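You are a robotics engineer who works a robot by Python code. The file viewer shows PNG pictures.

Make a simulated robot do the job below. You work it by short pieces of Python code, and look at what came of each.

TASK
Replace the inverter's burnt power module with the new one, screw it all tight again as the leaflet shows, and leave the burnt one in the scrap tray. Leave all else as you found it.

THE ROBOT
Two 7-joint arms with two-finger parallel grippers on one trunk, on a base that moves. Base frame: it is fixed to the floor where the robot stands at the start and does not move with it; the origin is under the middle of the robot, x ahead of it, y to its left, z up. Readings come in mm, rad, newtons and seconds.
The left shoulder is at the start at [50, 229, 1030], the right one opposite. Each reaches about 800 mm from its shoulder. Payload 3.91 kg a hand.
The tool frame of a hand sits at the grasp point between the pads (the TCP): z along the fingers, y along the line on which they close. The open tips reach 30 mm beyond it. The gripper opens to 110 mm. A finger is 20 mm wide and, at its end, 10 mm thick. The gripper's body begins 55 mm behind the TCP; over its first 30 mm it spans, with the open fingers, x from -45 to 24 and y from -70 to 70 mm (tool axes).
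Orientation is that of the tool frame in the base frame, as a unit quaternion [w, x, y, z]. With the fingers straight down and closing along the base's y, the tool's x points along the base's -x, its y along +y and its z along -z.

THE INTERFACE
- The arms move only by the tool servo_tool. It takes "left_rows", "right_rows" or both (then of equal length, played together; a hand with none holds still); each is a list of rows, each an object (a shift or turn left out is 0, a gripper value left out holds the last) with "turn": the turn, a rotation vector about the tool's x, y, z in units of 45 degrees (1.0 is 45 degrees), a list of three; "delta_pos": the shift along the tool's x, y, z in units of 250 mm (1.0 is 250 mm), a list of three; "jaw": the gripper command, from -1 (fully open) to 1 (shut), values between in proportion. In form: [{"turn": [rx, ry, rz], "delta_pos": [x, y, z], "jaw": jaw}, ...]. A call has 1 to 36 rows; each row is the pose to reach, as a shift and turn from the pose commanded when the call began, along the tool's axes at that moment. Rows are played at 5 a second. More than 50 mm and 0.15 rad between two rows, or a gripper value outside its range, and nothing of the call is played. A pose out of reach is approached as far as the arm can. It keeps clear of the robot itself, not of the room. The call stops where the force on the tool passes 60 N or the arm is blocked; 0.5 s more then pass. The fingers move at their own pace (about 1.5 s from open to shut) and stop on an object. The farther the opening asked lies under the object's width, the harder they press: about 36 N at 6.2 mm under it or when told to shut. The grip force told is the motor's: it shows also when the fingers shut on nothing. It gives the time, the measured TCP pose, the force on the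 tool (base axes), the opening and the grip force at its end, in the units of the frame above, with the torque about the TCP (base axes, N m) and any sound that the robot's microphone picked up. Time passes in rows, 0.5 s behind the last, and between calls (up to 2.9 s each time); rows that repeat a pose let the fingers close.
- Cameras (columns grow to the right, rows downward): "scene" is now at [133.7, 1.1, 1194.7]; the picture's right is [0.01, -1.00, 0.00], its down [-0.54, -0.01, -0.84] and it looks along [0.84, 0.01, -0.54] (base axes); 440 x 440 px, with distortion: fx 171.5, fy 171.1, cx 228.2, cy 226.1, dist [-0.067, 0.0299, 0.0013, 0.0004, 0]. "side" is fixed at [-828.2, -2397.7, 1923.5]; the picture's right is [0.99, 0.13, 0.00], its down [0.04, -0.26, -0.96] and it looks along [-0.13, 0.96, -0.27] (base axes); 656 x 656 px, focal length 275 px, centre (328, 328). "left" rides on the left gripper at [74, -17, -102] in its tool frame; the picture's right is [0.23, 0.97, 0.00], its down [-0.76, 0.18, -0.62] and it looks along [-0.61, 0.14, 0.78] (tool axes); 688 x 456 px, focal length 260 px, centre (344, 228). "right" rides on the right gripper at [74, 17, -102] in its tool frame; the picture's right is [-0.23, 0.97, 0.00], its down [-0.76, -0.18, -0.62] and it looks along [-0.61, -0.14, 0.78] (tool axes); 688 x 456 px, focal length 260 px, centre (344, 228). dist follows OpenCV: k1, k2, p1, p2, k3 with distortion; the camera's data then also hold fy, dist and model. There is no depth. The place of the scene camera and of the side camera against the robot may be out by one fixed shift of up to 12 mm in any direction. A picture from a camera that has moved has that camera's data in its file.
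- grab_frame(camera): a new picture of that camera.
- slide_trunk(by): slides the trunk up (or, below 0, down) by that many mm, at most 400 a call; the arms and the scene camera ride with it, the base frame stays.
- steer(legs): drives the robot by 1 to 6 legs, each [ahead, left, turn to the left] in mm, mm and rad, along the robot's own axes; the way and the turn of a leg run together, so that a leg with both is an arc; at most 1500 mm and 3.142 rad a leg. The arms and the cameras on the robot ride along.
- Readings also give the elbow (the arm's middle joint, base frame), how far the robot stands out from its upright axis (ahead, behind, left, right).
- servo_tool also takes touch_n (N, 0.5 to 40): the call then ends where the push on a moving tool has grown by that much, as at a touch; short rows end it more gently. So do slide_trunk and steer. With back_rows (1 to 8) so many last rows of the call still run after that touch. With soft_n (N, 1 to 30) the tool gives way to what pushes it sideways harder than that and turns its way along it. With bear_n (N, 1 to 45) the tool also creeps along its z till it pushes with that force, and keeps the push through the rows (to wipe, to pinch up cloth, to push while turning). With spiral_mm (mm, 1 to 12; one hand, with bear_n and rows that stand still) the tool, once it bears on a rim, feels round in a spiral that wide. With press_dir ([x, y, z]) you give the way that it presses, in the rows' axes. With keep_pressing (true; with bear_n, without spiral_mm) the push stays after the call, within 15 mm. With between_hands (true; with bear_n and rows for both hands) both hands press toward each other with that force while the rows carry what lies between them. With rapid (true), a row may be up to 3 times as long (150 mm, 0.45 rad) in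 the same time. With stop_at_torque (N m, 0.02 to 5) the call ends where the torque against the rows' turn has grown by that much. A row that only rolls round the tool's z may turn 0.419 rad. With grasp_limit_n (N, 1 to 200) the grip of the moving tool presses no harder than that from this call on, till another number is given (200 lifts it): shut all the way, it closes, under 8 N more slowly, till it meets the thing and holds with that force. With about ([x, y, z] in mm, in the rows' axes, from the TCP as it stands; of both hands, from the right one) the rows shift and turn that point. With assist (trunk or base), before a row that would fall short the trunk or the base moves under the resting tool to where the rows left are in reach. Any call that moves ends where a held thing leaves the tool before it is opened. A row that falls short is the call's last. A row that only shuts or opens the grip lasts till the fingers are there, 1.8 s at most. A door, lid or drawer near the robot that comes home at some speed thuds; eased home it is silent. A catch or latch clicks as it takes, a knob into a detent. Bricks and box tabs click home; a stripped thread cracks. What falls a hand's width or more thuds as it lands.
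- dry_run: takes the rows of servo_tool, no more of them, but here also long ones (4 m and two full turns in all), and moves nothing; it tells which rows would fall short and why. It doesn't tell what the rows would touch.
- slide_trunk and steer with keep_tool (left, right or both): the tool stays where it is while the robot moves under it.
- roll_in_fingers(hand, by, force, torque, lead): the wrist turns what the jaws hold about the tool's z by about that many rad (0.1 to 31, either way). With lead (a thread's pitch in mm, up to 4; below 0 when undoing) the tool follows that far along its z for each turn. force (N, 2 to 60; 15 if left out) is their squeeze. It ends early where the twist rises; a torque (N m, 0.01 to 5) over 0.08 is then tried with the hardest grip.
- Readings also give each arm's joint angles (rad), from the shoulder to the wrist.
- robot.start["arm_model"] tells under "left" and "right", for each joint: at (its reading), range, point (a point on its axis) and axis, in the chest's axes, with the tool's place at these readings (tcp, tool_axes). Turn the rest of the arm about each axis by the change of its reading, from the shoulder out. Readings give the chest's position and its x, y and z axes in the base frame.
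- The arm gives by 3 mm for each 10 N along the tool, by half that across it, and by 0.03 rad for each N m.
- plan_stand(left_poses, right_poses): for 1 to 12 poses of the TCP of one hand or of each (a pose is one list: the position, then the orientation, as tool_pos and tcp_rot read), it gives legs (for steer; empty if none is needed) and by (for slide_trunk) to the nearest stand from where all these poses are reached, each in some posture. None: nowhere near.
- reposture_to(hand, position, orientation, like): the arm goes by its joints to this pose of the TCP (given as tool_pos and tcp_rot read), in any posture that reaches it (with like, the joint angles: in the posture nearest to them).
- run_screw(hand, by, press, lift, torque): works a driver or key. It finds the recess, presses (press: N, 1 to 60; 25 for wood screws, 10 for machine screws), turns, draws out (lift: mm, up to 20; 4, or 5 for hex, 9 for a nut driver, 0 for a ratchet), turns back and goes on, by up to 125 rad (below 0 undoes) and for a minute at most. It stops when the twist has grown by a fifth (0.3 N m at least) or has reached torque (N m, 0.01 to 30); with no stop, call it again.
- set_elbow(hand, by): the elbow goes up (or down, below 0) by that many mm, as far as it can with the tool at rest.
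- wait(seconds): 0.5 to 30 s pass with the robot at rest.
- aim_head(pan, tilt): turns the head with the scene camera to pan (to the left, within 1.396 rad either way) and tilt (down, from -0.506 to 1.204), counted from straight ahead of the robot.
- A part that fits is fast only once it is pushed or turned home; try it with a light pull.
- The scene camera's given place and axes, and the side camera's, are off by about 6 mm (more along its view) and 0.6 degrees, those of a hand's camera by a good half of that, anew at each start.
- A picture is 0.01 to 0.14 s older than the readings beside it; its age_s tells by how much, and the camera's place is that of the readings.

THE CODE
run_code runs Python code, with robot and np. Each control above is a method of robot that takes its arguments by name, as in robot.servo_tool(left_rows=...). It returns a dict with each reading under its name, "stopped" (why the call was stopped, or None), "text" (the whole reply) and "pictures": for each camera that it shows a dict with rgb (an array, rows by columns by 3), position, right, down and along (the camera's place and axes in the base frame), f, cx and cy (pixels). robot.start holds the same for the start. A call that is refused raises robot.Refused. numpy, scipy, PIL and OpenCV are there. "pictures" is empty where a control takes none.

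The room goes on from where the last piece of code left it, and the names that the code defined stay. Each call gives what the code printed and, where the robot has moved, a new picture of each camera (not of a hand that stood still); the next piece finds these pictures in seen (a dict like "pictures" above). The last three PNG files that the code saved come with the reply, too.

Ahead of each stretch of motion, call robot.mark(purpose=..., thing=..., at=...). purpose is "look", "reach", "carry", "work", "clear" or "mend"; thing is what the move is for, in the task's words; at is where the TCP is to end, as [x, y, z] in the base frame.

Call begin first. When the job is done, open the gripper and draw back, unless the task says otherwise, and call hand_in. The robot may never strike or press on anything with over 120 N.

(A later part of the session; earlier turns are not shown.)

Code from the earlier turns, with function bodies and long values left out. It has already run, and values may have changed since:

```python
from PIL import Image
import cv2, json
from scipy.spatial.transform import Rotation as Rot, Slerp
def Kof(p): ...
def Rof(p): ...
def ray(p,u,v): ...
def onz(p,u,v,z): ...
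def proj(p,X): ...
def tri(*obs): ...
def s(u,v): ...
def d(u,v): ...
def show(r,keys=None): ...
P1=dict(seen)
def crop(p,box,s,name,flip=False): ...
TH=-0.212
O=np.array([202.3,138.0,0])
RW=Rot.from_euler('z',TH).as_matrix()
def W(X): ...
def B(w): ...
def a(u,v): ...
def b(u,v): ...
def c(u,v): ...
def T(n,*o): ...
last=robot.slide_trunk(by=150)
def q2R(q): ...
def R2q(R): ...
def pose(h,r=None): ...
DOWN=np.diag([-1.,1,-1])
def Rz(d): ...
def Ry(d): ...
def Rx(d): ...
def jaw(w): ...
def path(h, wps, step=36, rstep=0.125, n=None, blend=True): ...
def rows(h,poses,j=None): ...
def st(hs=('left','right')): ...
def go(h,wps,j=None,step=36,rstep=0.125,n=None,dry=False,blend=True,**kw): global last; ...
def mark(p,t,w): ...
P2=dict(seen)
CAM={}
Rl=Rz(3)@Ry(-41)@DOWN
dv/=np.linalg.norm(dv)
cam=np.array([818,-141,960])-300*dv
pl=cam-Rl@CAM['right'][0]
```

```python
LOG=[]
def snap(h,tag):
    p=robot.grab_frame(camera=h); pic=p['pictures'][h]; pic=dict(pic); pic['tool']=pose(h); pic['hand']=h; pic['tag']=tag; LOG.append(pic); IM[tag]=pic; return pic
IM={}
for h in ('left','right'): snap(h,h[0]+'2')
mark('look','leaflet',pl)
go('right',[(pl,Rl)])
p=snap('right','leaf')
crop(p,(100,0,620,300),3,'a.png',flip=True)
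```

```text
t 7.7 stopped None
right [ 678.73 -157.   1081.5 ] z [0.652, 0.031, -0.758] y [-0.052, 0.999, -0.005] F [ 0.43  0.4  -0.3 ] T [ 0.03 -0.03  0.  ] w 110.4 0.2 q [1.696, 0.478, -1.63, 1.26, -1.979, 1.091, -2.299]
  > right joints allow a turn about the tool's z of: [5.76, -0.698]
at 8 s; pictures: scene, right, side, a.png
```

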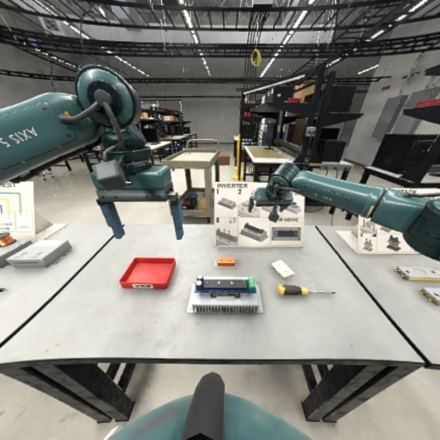

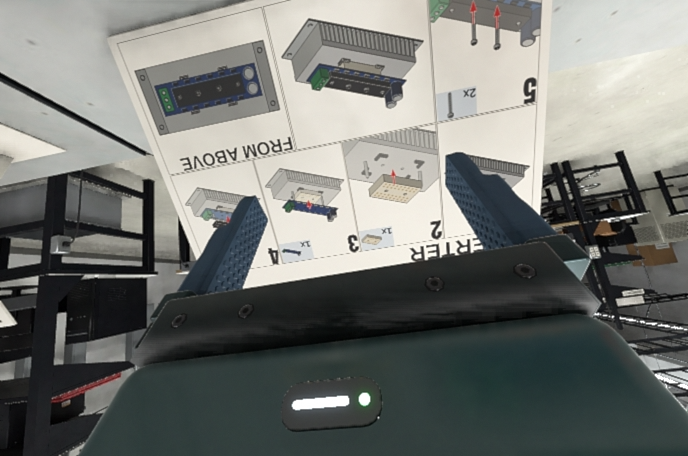

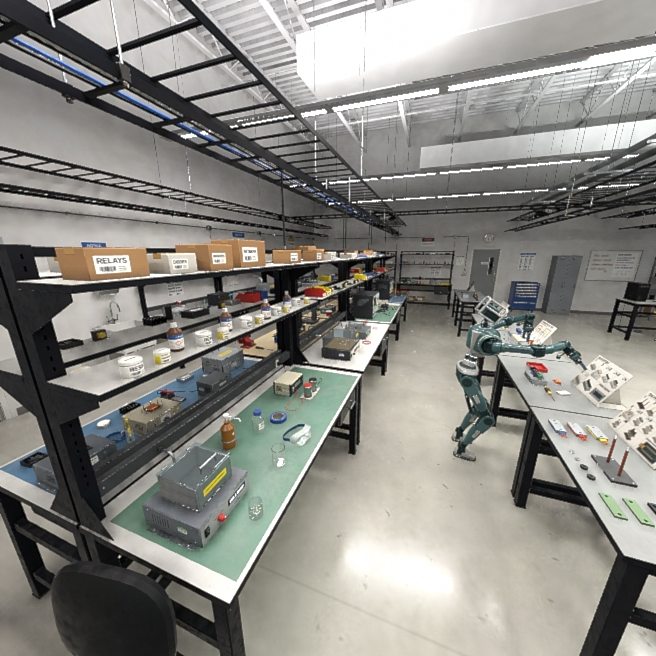

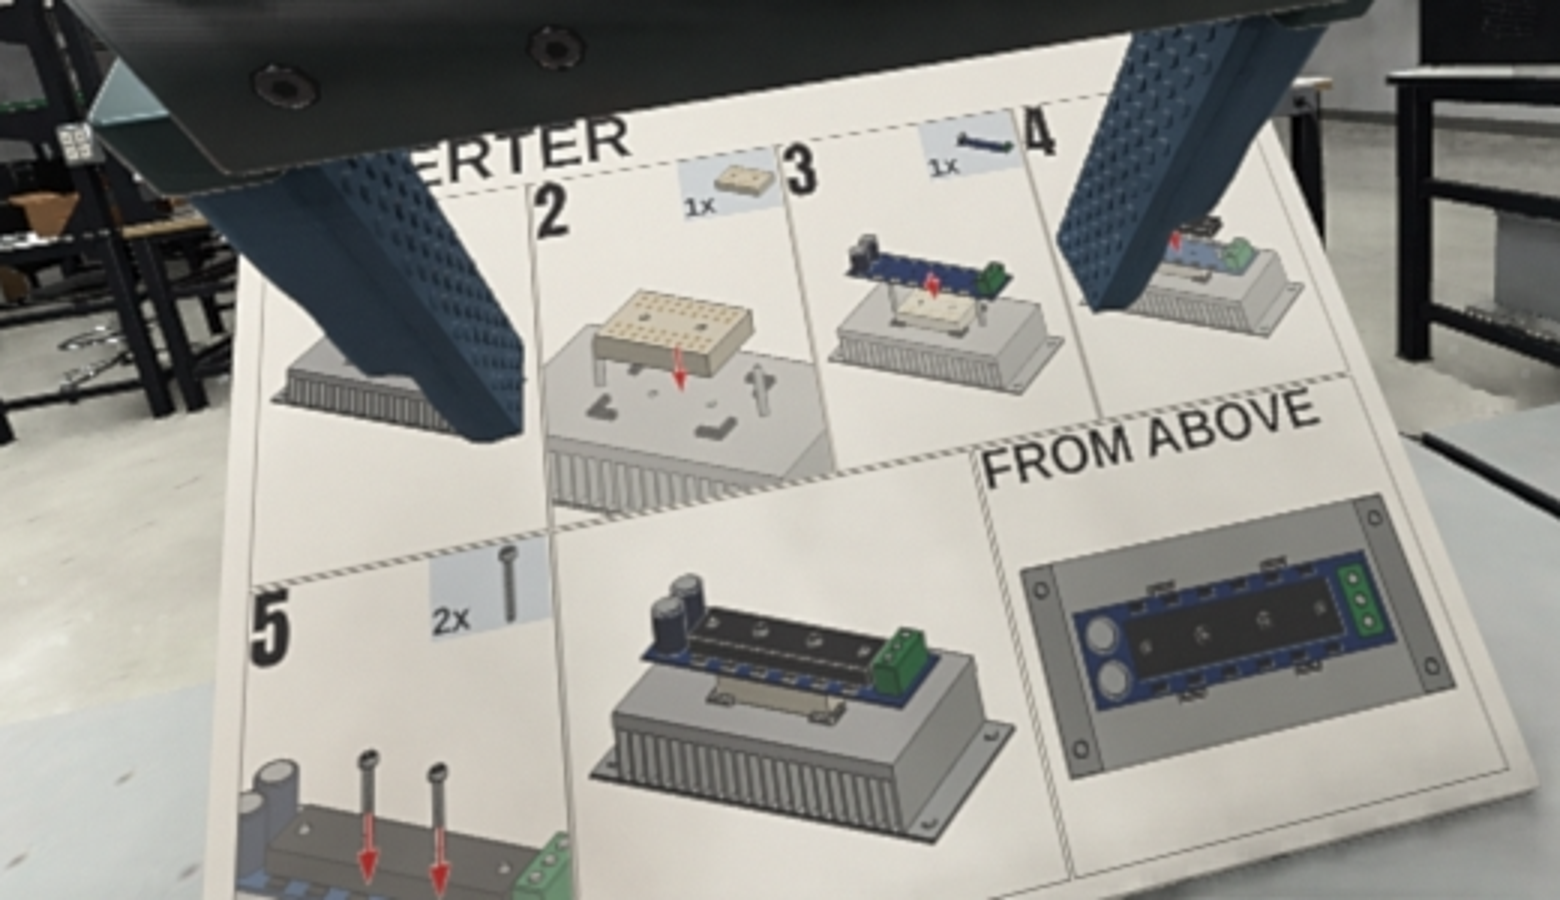

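```python
def snapavg(h,tag,n=4):
    ims=[robot.grab_frame(camera=h)['pictures'][h] for i in range(n)]
    pic=dict(ims[-1]); pic['rgb']=np.mean([i['rgb'].astype(float) for i in ims],0).round().astype(np.uint8)
    pic['tool']=pose(h); pic['hand']=h; pic['tag']=tag; pic['rd']={k:v for k,v in last.items() if k not in('pictures','text')}; IM[tag]=pic
    return pic
p=snapavg('right','leaf')
crop(p,(260,120,450,260),7,'a.png',flip=True)
crop(p,(120,0,440,140),5,'b.png',flip=True)
crop(p,(420,0,560,130),7,'c.png',flip=True)
r=robot.grab_frame(camera='right'); print(r['text']); print({k:v for k,v in r['pictures']['right'].items() if k!='rgb'}, p['position'])
```

```text
taken
{'position': array([ 717. , -121.8, 1109.2]), 'right': array([0.33, 0.93, 0.14]), 'down': array([ 0.14, -0.2 ,  0.97]), 'along': array([ 0.94, -0.3 , -0.19]), 'f': 260.3, 'cx': 344.0, 'cy': 228.0, 'age_s': 0.029} [ 717.  -121.8 1109.2]
at 8 s; pictures: a.png, b.png, c.png
```

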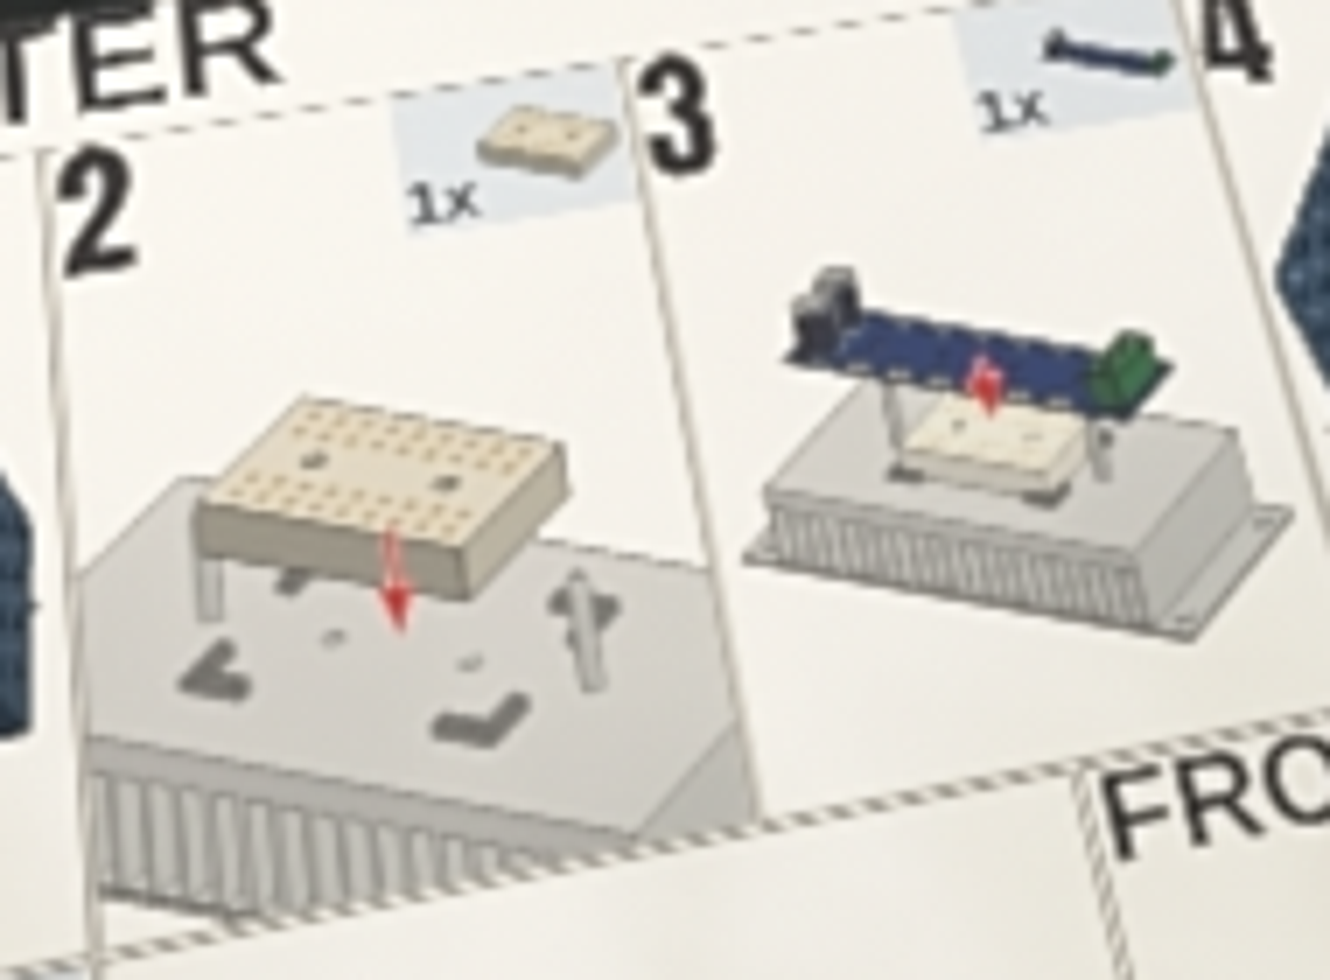

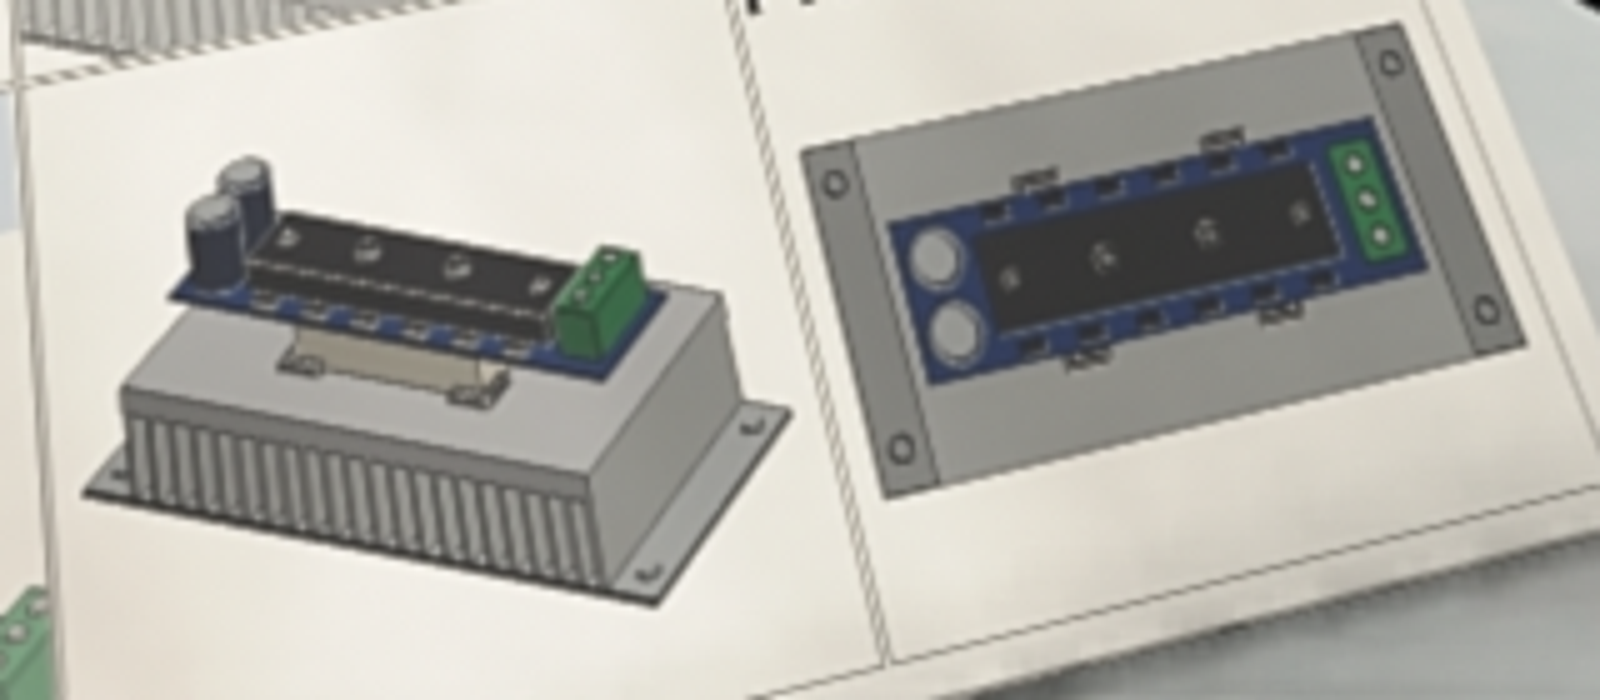

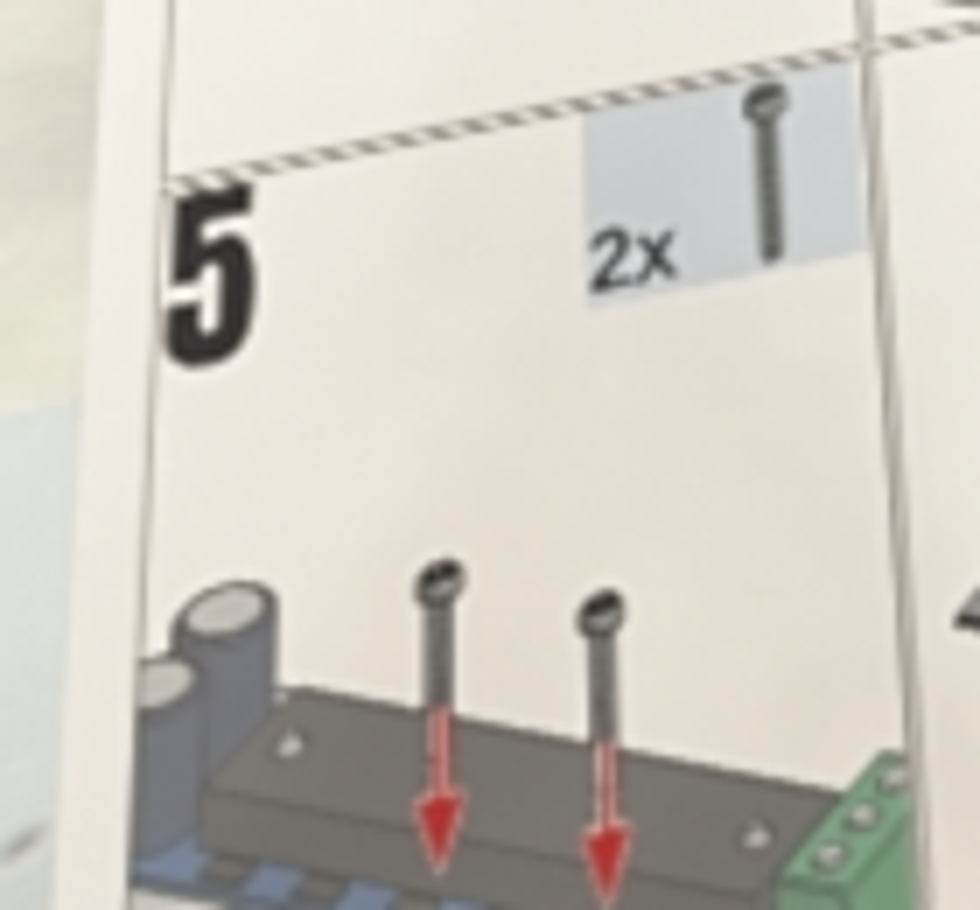

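```python
from PIL import ImageDraw
def zoom(p,box,s,name,pts=None,grid=10):
    x0,y0,x1,y1=box
    M=np.array([[1/s,0,x0],[0,1/s,y0]])
    im=cv2.warpAffine(p['rgb'],M,(int((x1-x0)*s),int((y1-y0)*s)),flags=cv2.INTER_CUBIC|cv2.WARP_INVERSE_MAP)
    im=Image.fromarray(im); dr=ImageDraw.Draw(im)
    for x in range(int(np.ceil(x0/grid))*grid,x1,grid): dr.line([((x-x0)*s,0),((x-x0)*s,6)],fill='red'); dr.text(((x-x0)*s+2,6),str(x),fill='red')
    for y in range(int(np.ceil(y0/grid))*grid,y1,grid): dr.line([(0,(y-y0)*s),(6,(y-y0)*s)],fill='red'); dr.text((8,(y-y0)*s-4),str(y),fill='red')
    if pts is not None:
        for u,v in np.atleast_2d(pts):
            X,Y=(u-x0)*s,(v-y0)*s; dr.line([(X-5,Y),(X+5,Y)],fill=(255,0,255)); dr.line([(X,Y-5),(X,Y+5)],fill=(255,0,255))
    im.save(name)
zoom(IM['l2'],(0,50,330,230),4,'a.png',grid=20)
zoom(IM['r2'],(250,100,530,250),5,'b.png',grid=20)
```

```text
at 8 s; pictures: a.png, b.png
```

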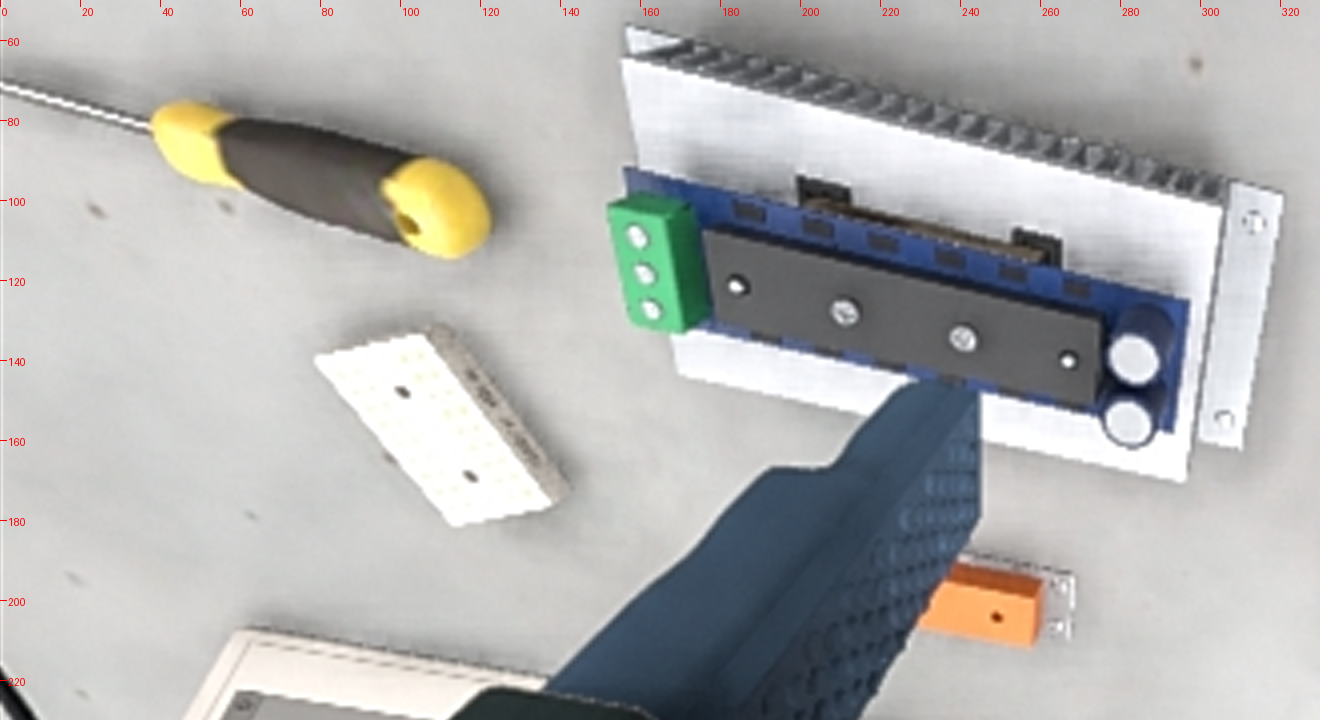

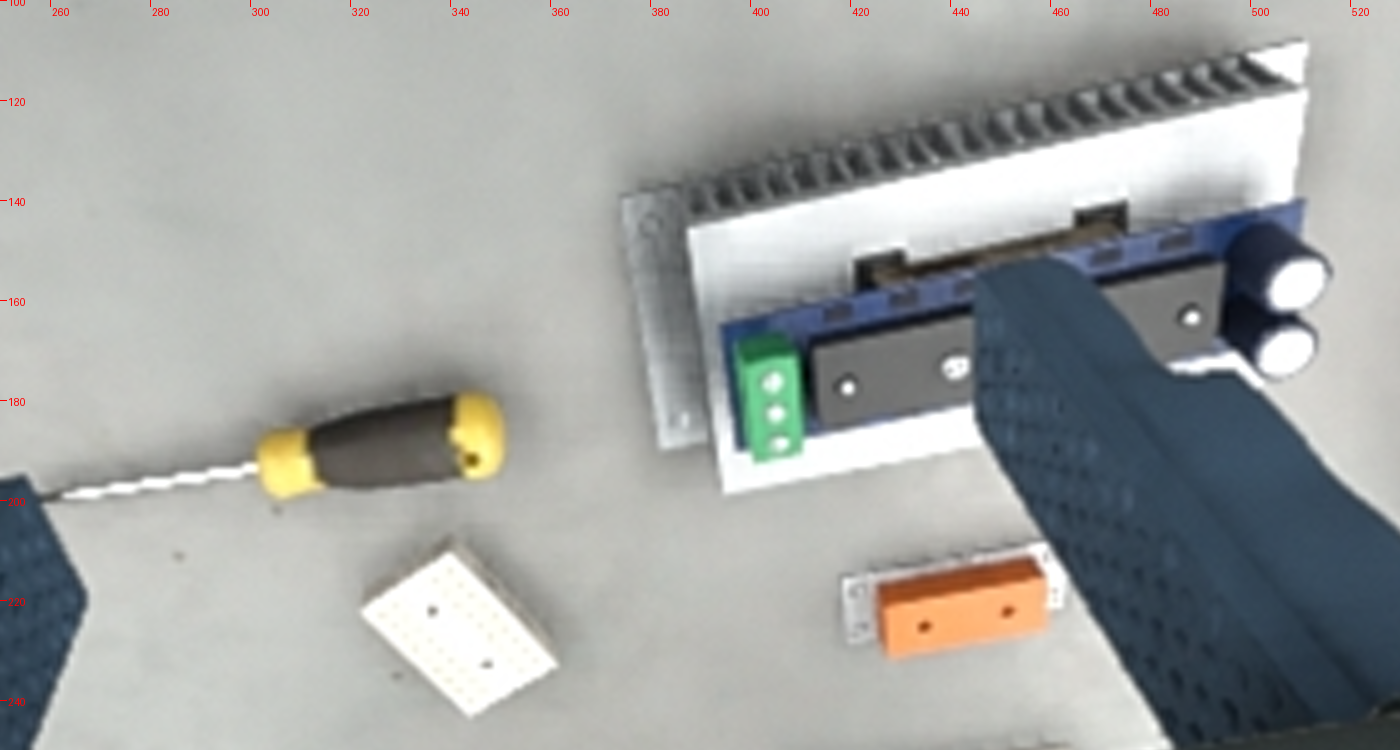

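```python
def l2(u,v): return (IM['l2'],u/4,50+v/4)
def r2(u,v): return (IM['r2'],250+u/5,100+v/5)
T('top FR',l2(621,58),r2(689,228));T('top FL',l2(1222,206),r2(1308,89));T('top BR',l2(678,375),r2(724,494))
T('base FR',l2(626,25),r2(620,195));T('base FL',l2(1285,194),r2(1309,39))
T('pinR',l2(736,286),r2(848,386));T('pinL',l2(1068,360),r2(1191,317));T('screwR',l2(845,312),r2(956,367))
T('modh1',l2(403,392),r2(432,611));T('modh2',l2(471,476),r2(487,664));T('holdL',l2(997,617),r2(1008,611))
T('spot1',l2(97,210),r2(179,556));T('spot2',l2(227,206),r2(277,511))
T('hole in handle',l2(408,222),r2(472,460));T('shaft base',l2(152,128),r2(258,467))
for n,px in dict(m1=(452,550),m2=(361,609),m3=(472,717),m4=(558,663)).items(): print(n,W(onz(*r2(*px),860)))
print('holdR',W(onz(*r2(924,626),870)),'tip',W(onz(*r2(42,499),852)),'end',W(onz(*r2(505,432),858)))
print('screwL',W(onz(*l2(963,338),915)))
for px in [(553,144),(665,124),(640,194),(540,206)]: print('tray',W(onz(IM['r2'],*px,868)))
for px in [(360,161),(445,181),(427,238),(343,228)]: print('trayl',W(onz(IM['l2'],*px,868)))
print('edge',W(onz(IM['r2'],148,123,845)),W(onz(IM['r2'],500,25,845)),W(onz(IM['l2'],632,92,845)))
print('knee',[ (lambda o,d:W(o+d*((-100-W(o)[1])/(d@RW)[1])))(*ray(seen['side'],*px)) for px in [(491,411),(475,376),(478,368),(482,392)]])
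zoom(seen['side'],(430,300,580,470),5,'a.png',grid=20)
```

```text
top FR [ 413.28 -105.11  893.3 ] [3.19, 3.19]
top FL [413.69  88.38 893.09] [3.57, 3.57]
top BR [ 519.26 -105.82  893.89] [3.18, 3.18]
base FR [ 412.26 -124.41  853.05] [3.06, 3.06]
base FL [413.9  107.9  852.54] [3.28, 3.28]
pinR [466.15 -63.28 925.16] [2.96, 2.96]
pinL [466.86  45.54 924.69] [3.22, 3.22]
screwR [466.79 -28.42 925.77] [3.18, 3.18]
modh1 [ 566.85 -233.53  867.02] [3.51, 3.51]
modh2 [ 601.16 -217.    867.56] [3.35, 3.35]
holdL [621.13   7.55 871.82] [3.17, 3.17]
spot1 [ 522.6  -335.34  853.  ] [3.67, 3.67]
spot2 [ 510.33 -286.72  852.58] [4.04, 4.04]
hole in handle [ 487.89 -196.95  883.01] [3.94, 3.94]
shaft base [ 477.78 -281.05  873.3 ] [3.28, 3.28]
m1 [ 546.63 -219.59  860.  ]
m2 [ 567.93 -266.23  860.  ]
m3 [ 641.52 -233.36  860.  ]
m4 [ 618.49 -187.57  860.  ]
holdR [626.79 -27.21 870.  ] tip [ 486.6  -382.68  852.  ] end [ 497.29 -185.52  858.  ]
screwL [467.94   8.1  915.  ]
tray [491.65 179.2  868.  ]
tray [498.12 353.31 868.  ]
tray [642.99 374.72 868.  ]
tray [627.58 186.29 868.  ]
trayl [488.04 190.03 868.  ]
trayl [490.35 348.03 868.  ]
trayl [622.48 373.09 868.  ]
trayl [636.17 194.46 868.  ]
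edge [ 298.36 -506.48  845.  ] [297.99  77.38 845.  ] [296.39 568.28 845.  ]
knee [array([ 171.8 , -100.  ,  524.33]), array([  -0.08, -100.  ,  845.13]), array([  13.75, -100.  ,  925.25]), array([  75.52, -100.  ,  698.94])]
at 8 s; pictures: a.png
```

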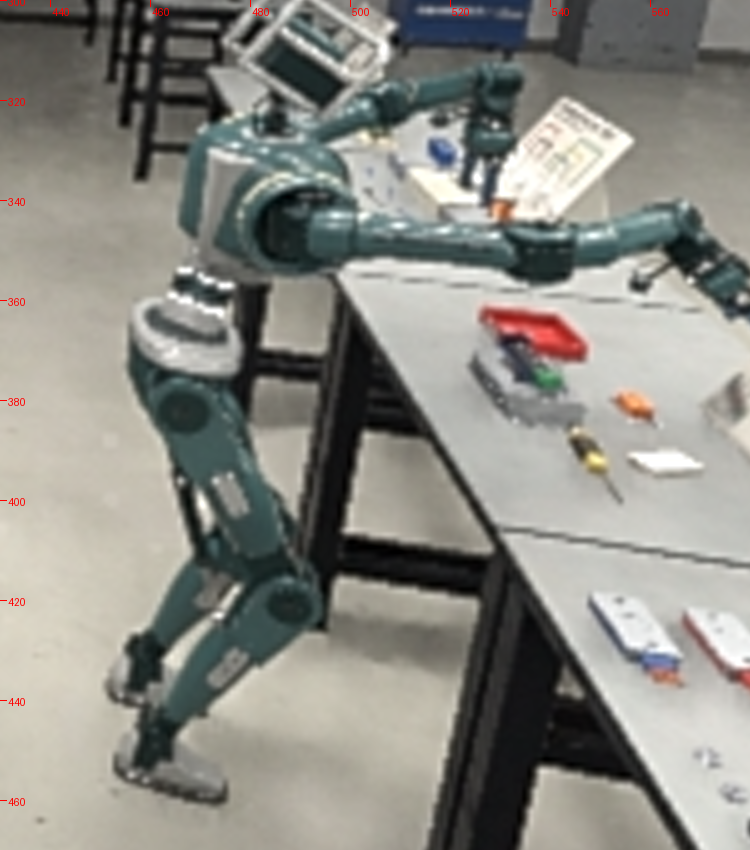

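```python
mark('reach','screwdriver',[487,-262,985])
last=robot.steer(legs=[[115,85,0]],keep_tool='right'); st()
print(W(list(last['robot x, y, heading'][:2])+[0]),last['robot x, y, heading'])
snapavg('left','l3')
Rg=Rz(-90)@DOWN
go('right',[([520,-262,985],Rg)],dry=True)
```

```text
t 11.2 stopped None
left [ 501.31  223.9  1182.7 ] z [0.002, 0.0, -1.0] y [0.002, 1.0, 0.0] F [ 0.68 -0.77 -0.5 ] T [ 0.   -0.01 -0.02] w 109.9 0.0 q [1.861, 0.665, -1.283, 1.841, -1.204, 1.943, -1.861]
right [ 677.4  -156.98 1081.6 ] z [0.654, 0.033, -0.756] y [-0.053, 0.999, -0.003] F [-0.06  0.29  1.  ] T [0.01 0.   0.01] w 110.4 0.1 q [1.733, 0.942, -1.628, 1.857, -2.03, 1.169, -2.175]
[109.3   78.66   0.  ] [325.7, 191.9, -0.216]
16 every row is in reach
at 11 s; pictures: scene, left, side
```

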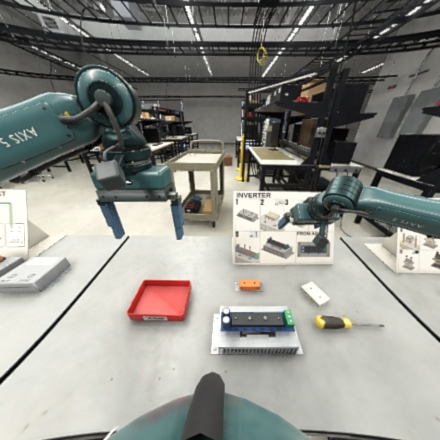

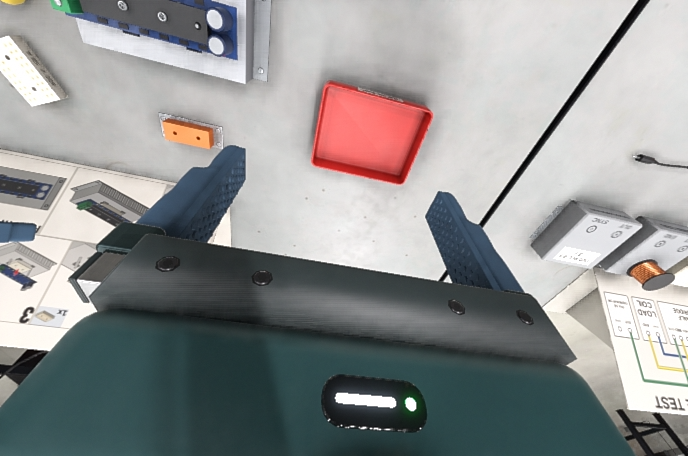

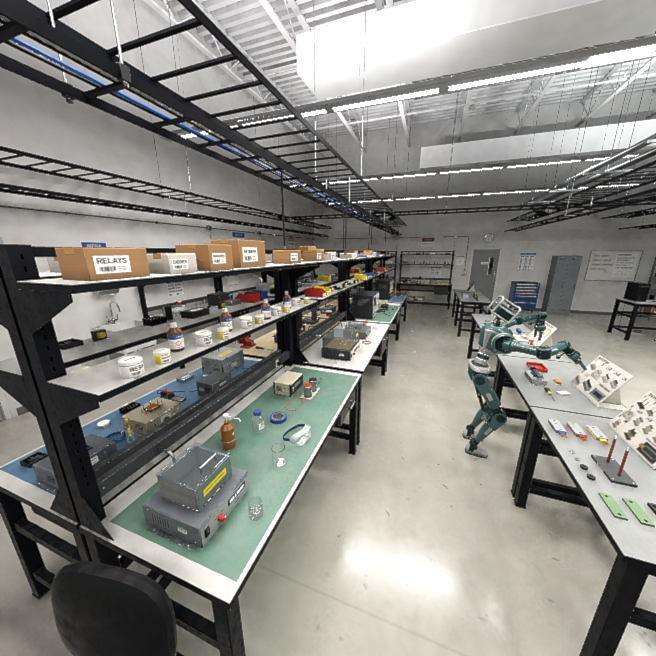

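```python
go('right',[([485,-268,965],Rg)],j=52)
p=snapavg('right','r4')
zoom(p,(200,0,520,260),4,'a.png',grid=20)
```

```text
t 14.7 stopped None
right [ 484.56 -267.63  964.8 ] z [-0.003, -0.0, -1.0] y [1.0, -0.006, -0.003] F [-0.19 -0.55 -0.3 ] T [-0.03  0.05 -0.05] w 52.0 0.1 q [1.517, 1.353, -1.59, 2.061, -1.614, 1.517, -0.859]
  > right joints allow a turn about the tool's z of: [3.84, -2.094]
at 15 s; pictures: scene, right, side, a.png
```

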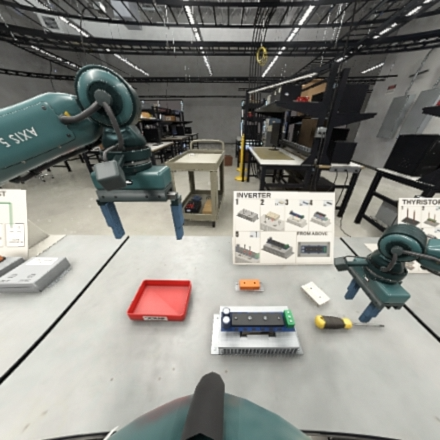

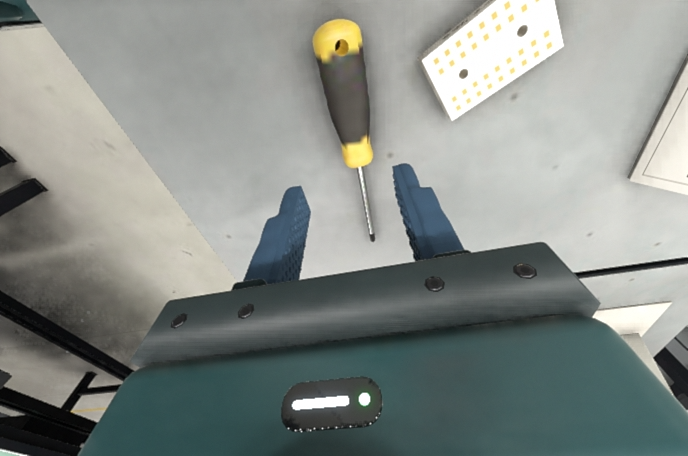

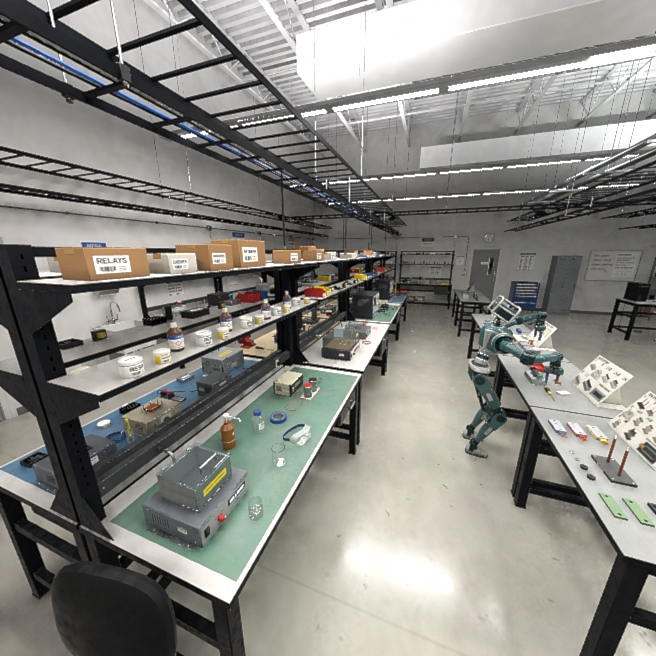

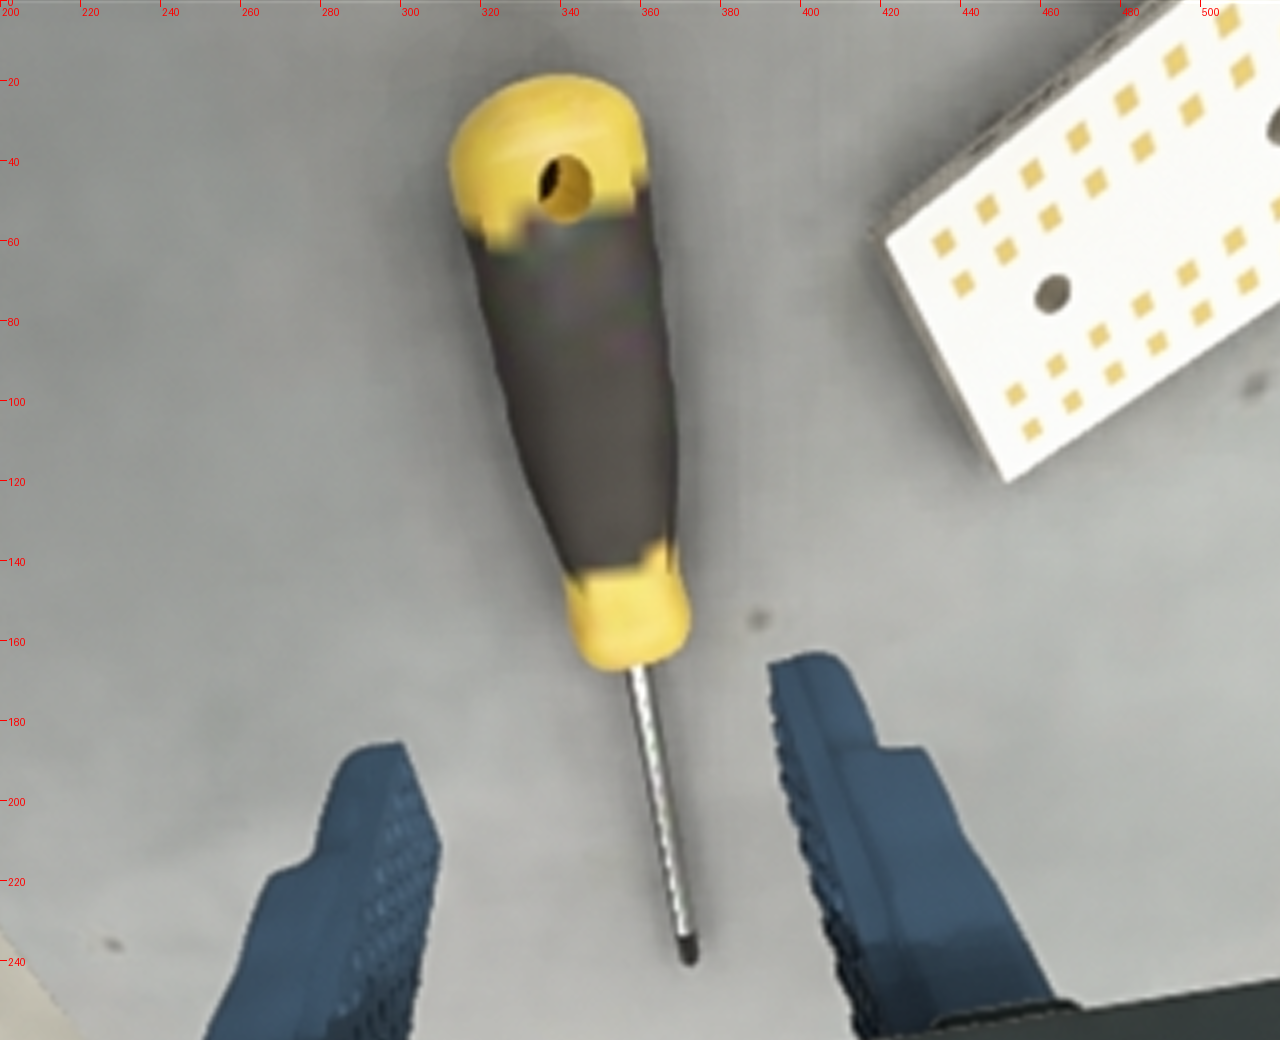

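```python
for k in ('l2','l3','r2','leaf','r4'):
    pic=IM[k];p,R=pic['tool']; Rc=R.T@RW.T@Rof(pic).T
    print(k,R.T@(W(pic['position'])-p),np.round(Rot.from_matrix(Rc).as_rotvec(),4).tolist())
zoom(IM['l3'],(0,0,280,160),5,'a.png',grid=20)
zoom(IM['r4'],(400,0,580,130),7,'b.png',grid=20)
zoom(IM['r4'],(270,150,440,270),8,'c.png',grid=10)
```

```text
l2 [  75.12  -19.25 -101.15] [-0.5665, -0.4477, 1.2868]
l3 [  73.57  -16.97 -102.45] [-0.5677, -0.4468, 1.2877]
r2 [  72.18   18.46 -102.  ] [-0.4781, -0.6029, 1.726]
leaf [ 72.88  17.49 -99.46] [-0.4792, -0.6049, 1.7228]
r4 [  72.7    18.21 -101.27] [-0.4769, -0.6023, 1.7238]
at 15 s; pictures: a.png, b.png, c.png
```

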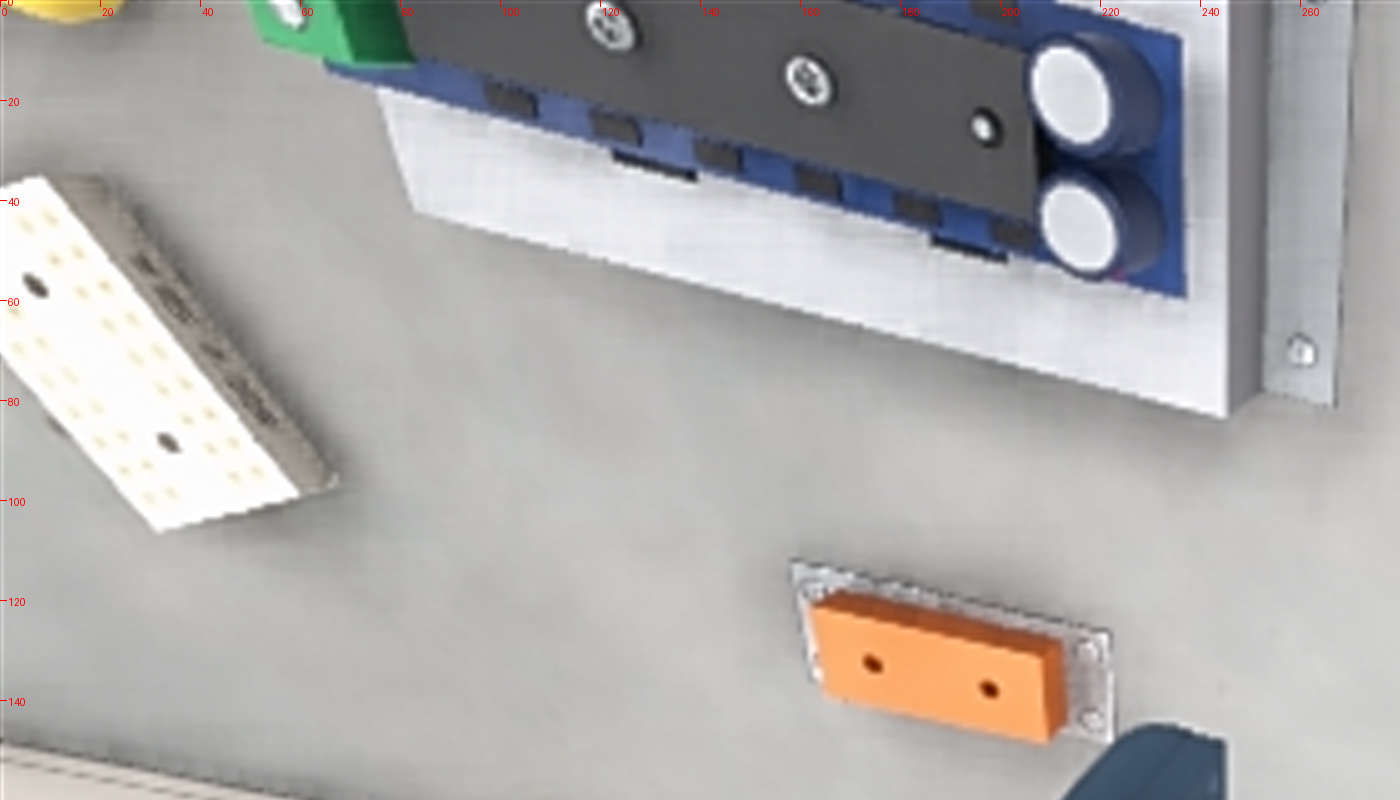

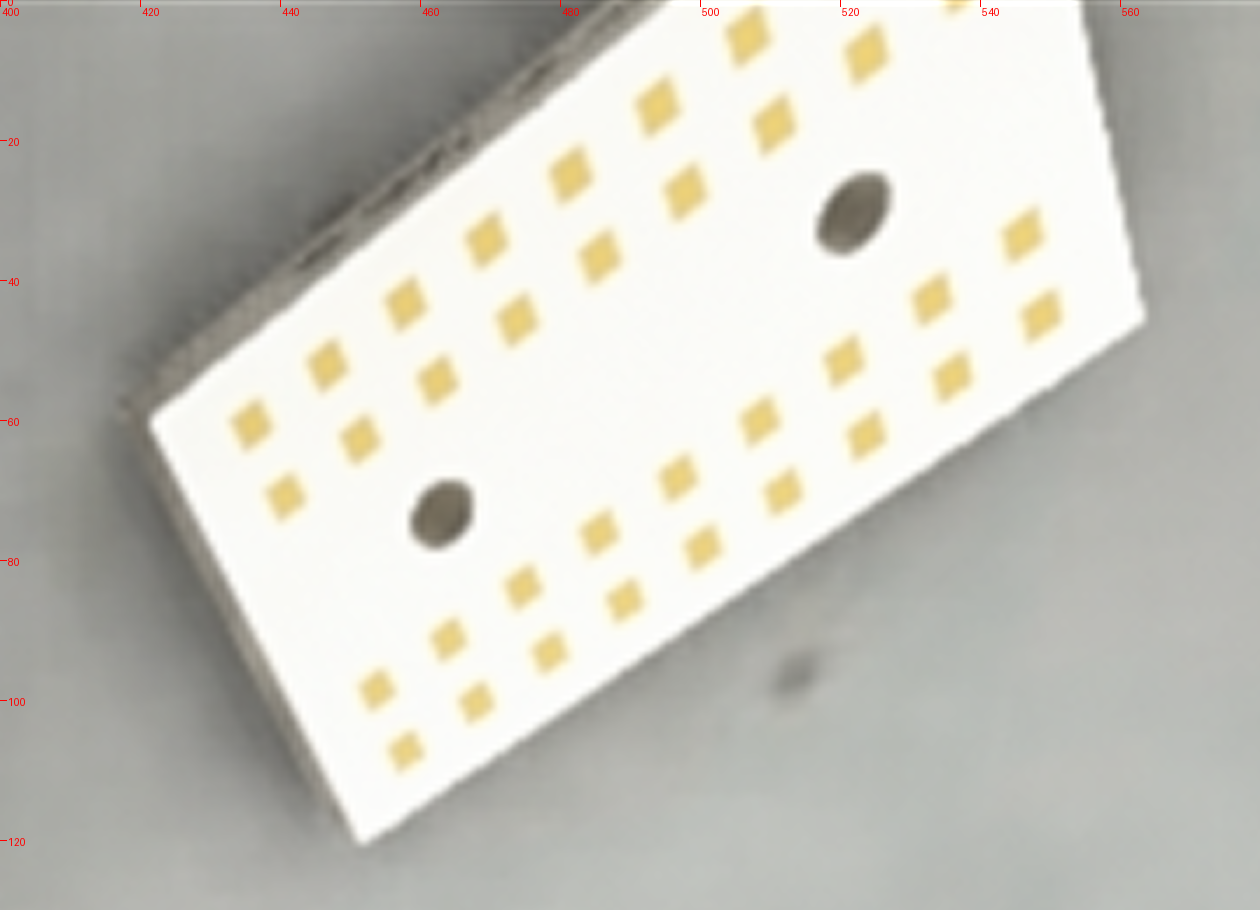

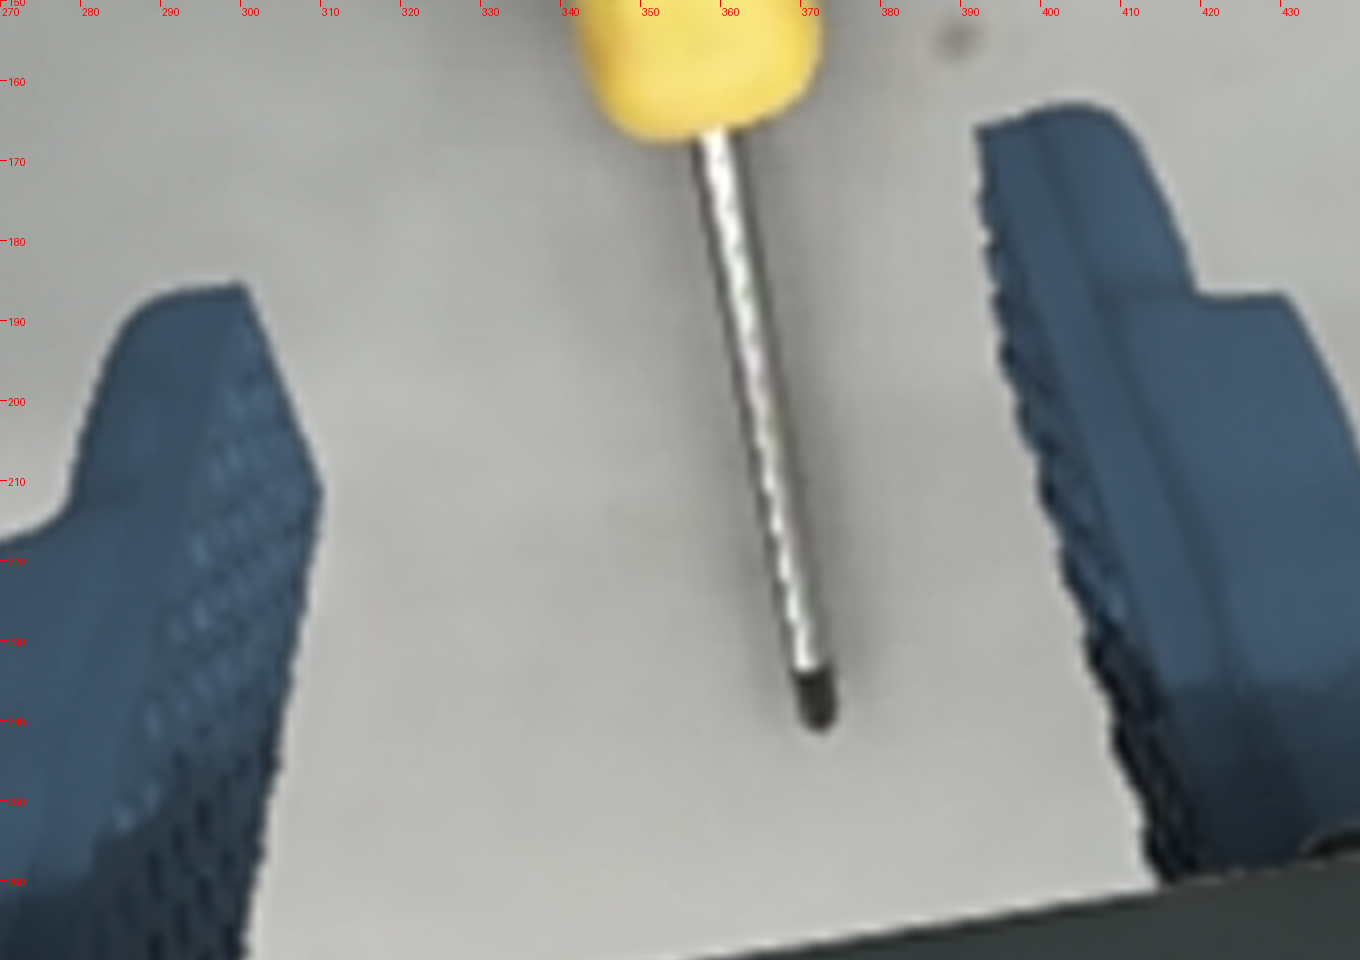

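```python
def multi(items,name):
    ims=[]
    for p,box,s,pts in items:
        zoom(p,box,s,'_t.png',pts=pts); ims.append(Image.open('_t.png').copy())
    Wd=sum(i.width+6 for i in ims);H=max(i.height for i in ims); o=Image.new('RGB',(Wd,H),'white');x=0
    for i in ims: o.paste(i,(x,0)); x+=i.width+6
    o.save(name)
    import os; os.remove('_t.png')
multi([(IM['leaf'],(235,185,285,235),10,None),(IM['leaf'],(430,145,480,195),10,None)],'a.png')
multi([(IM['l3'],(215,140,265,190),10,None),(IM['l3'],(410,180,460,230),10,None)],'b.png')
```

```text
at 15 s; pictures: a.png, b.png
```

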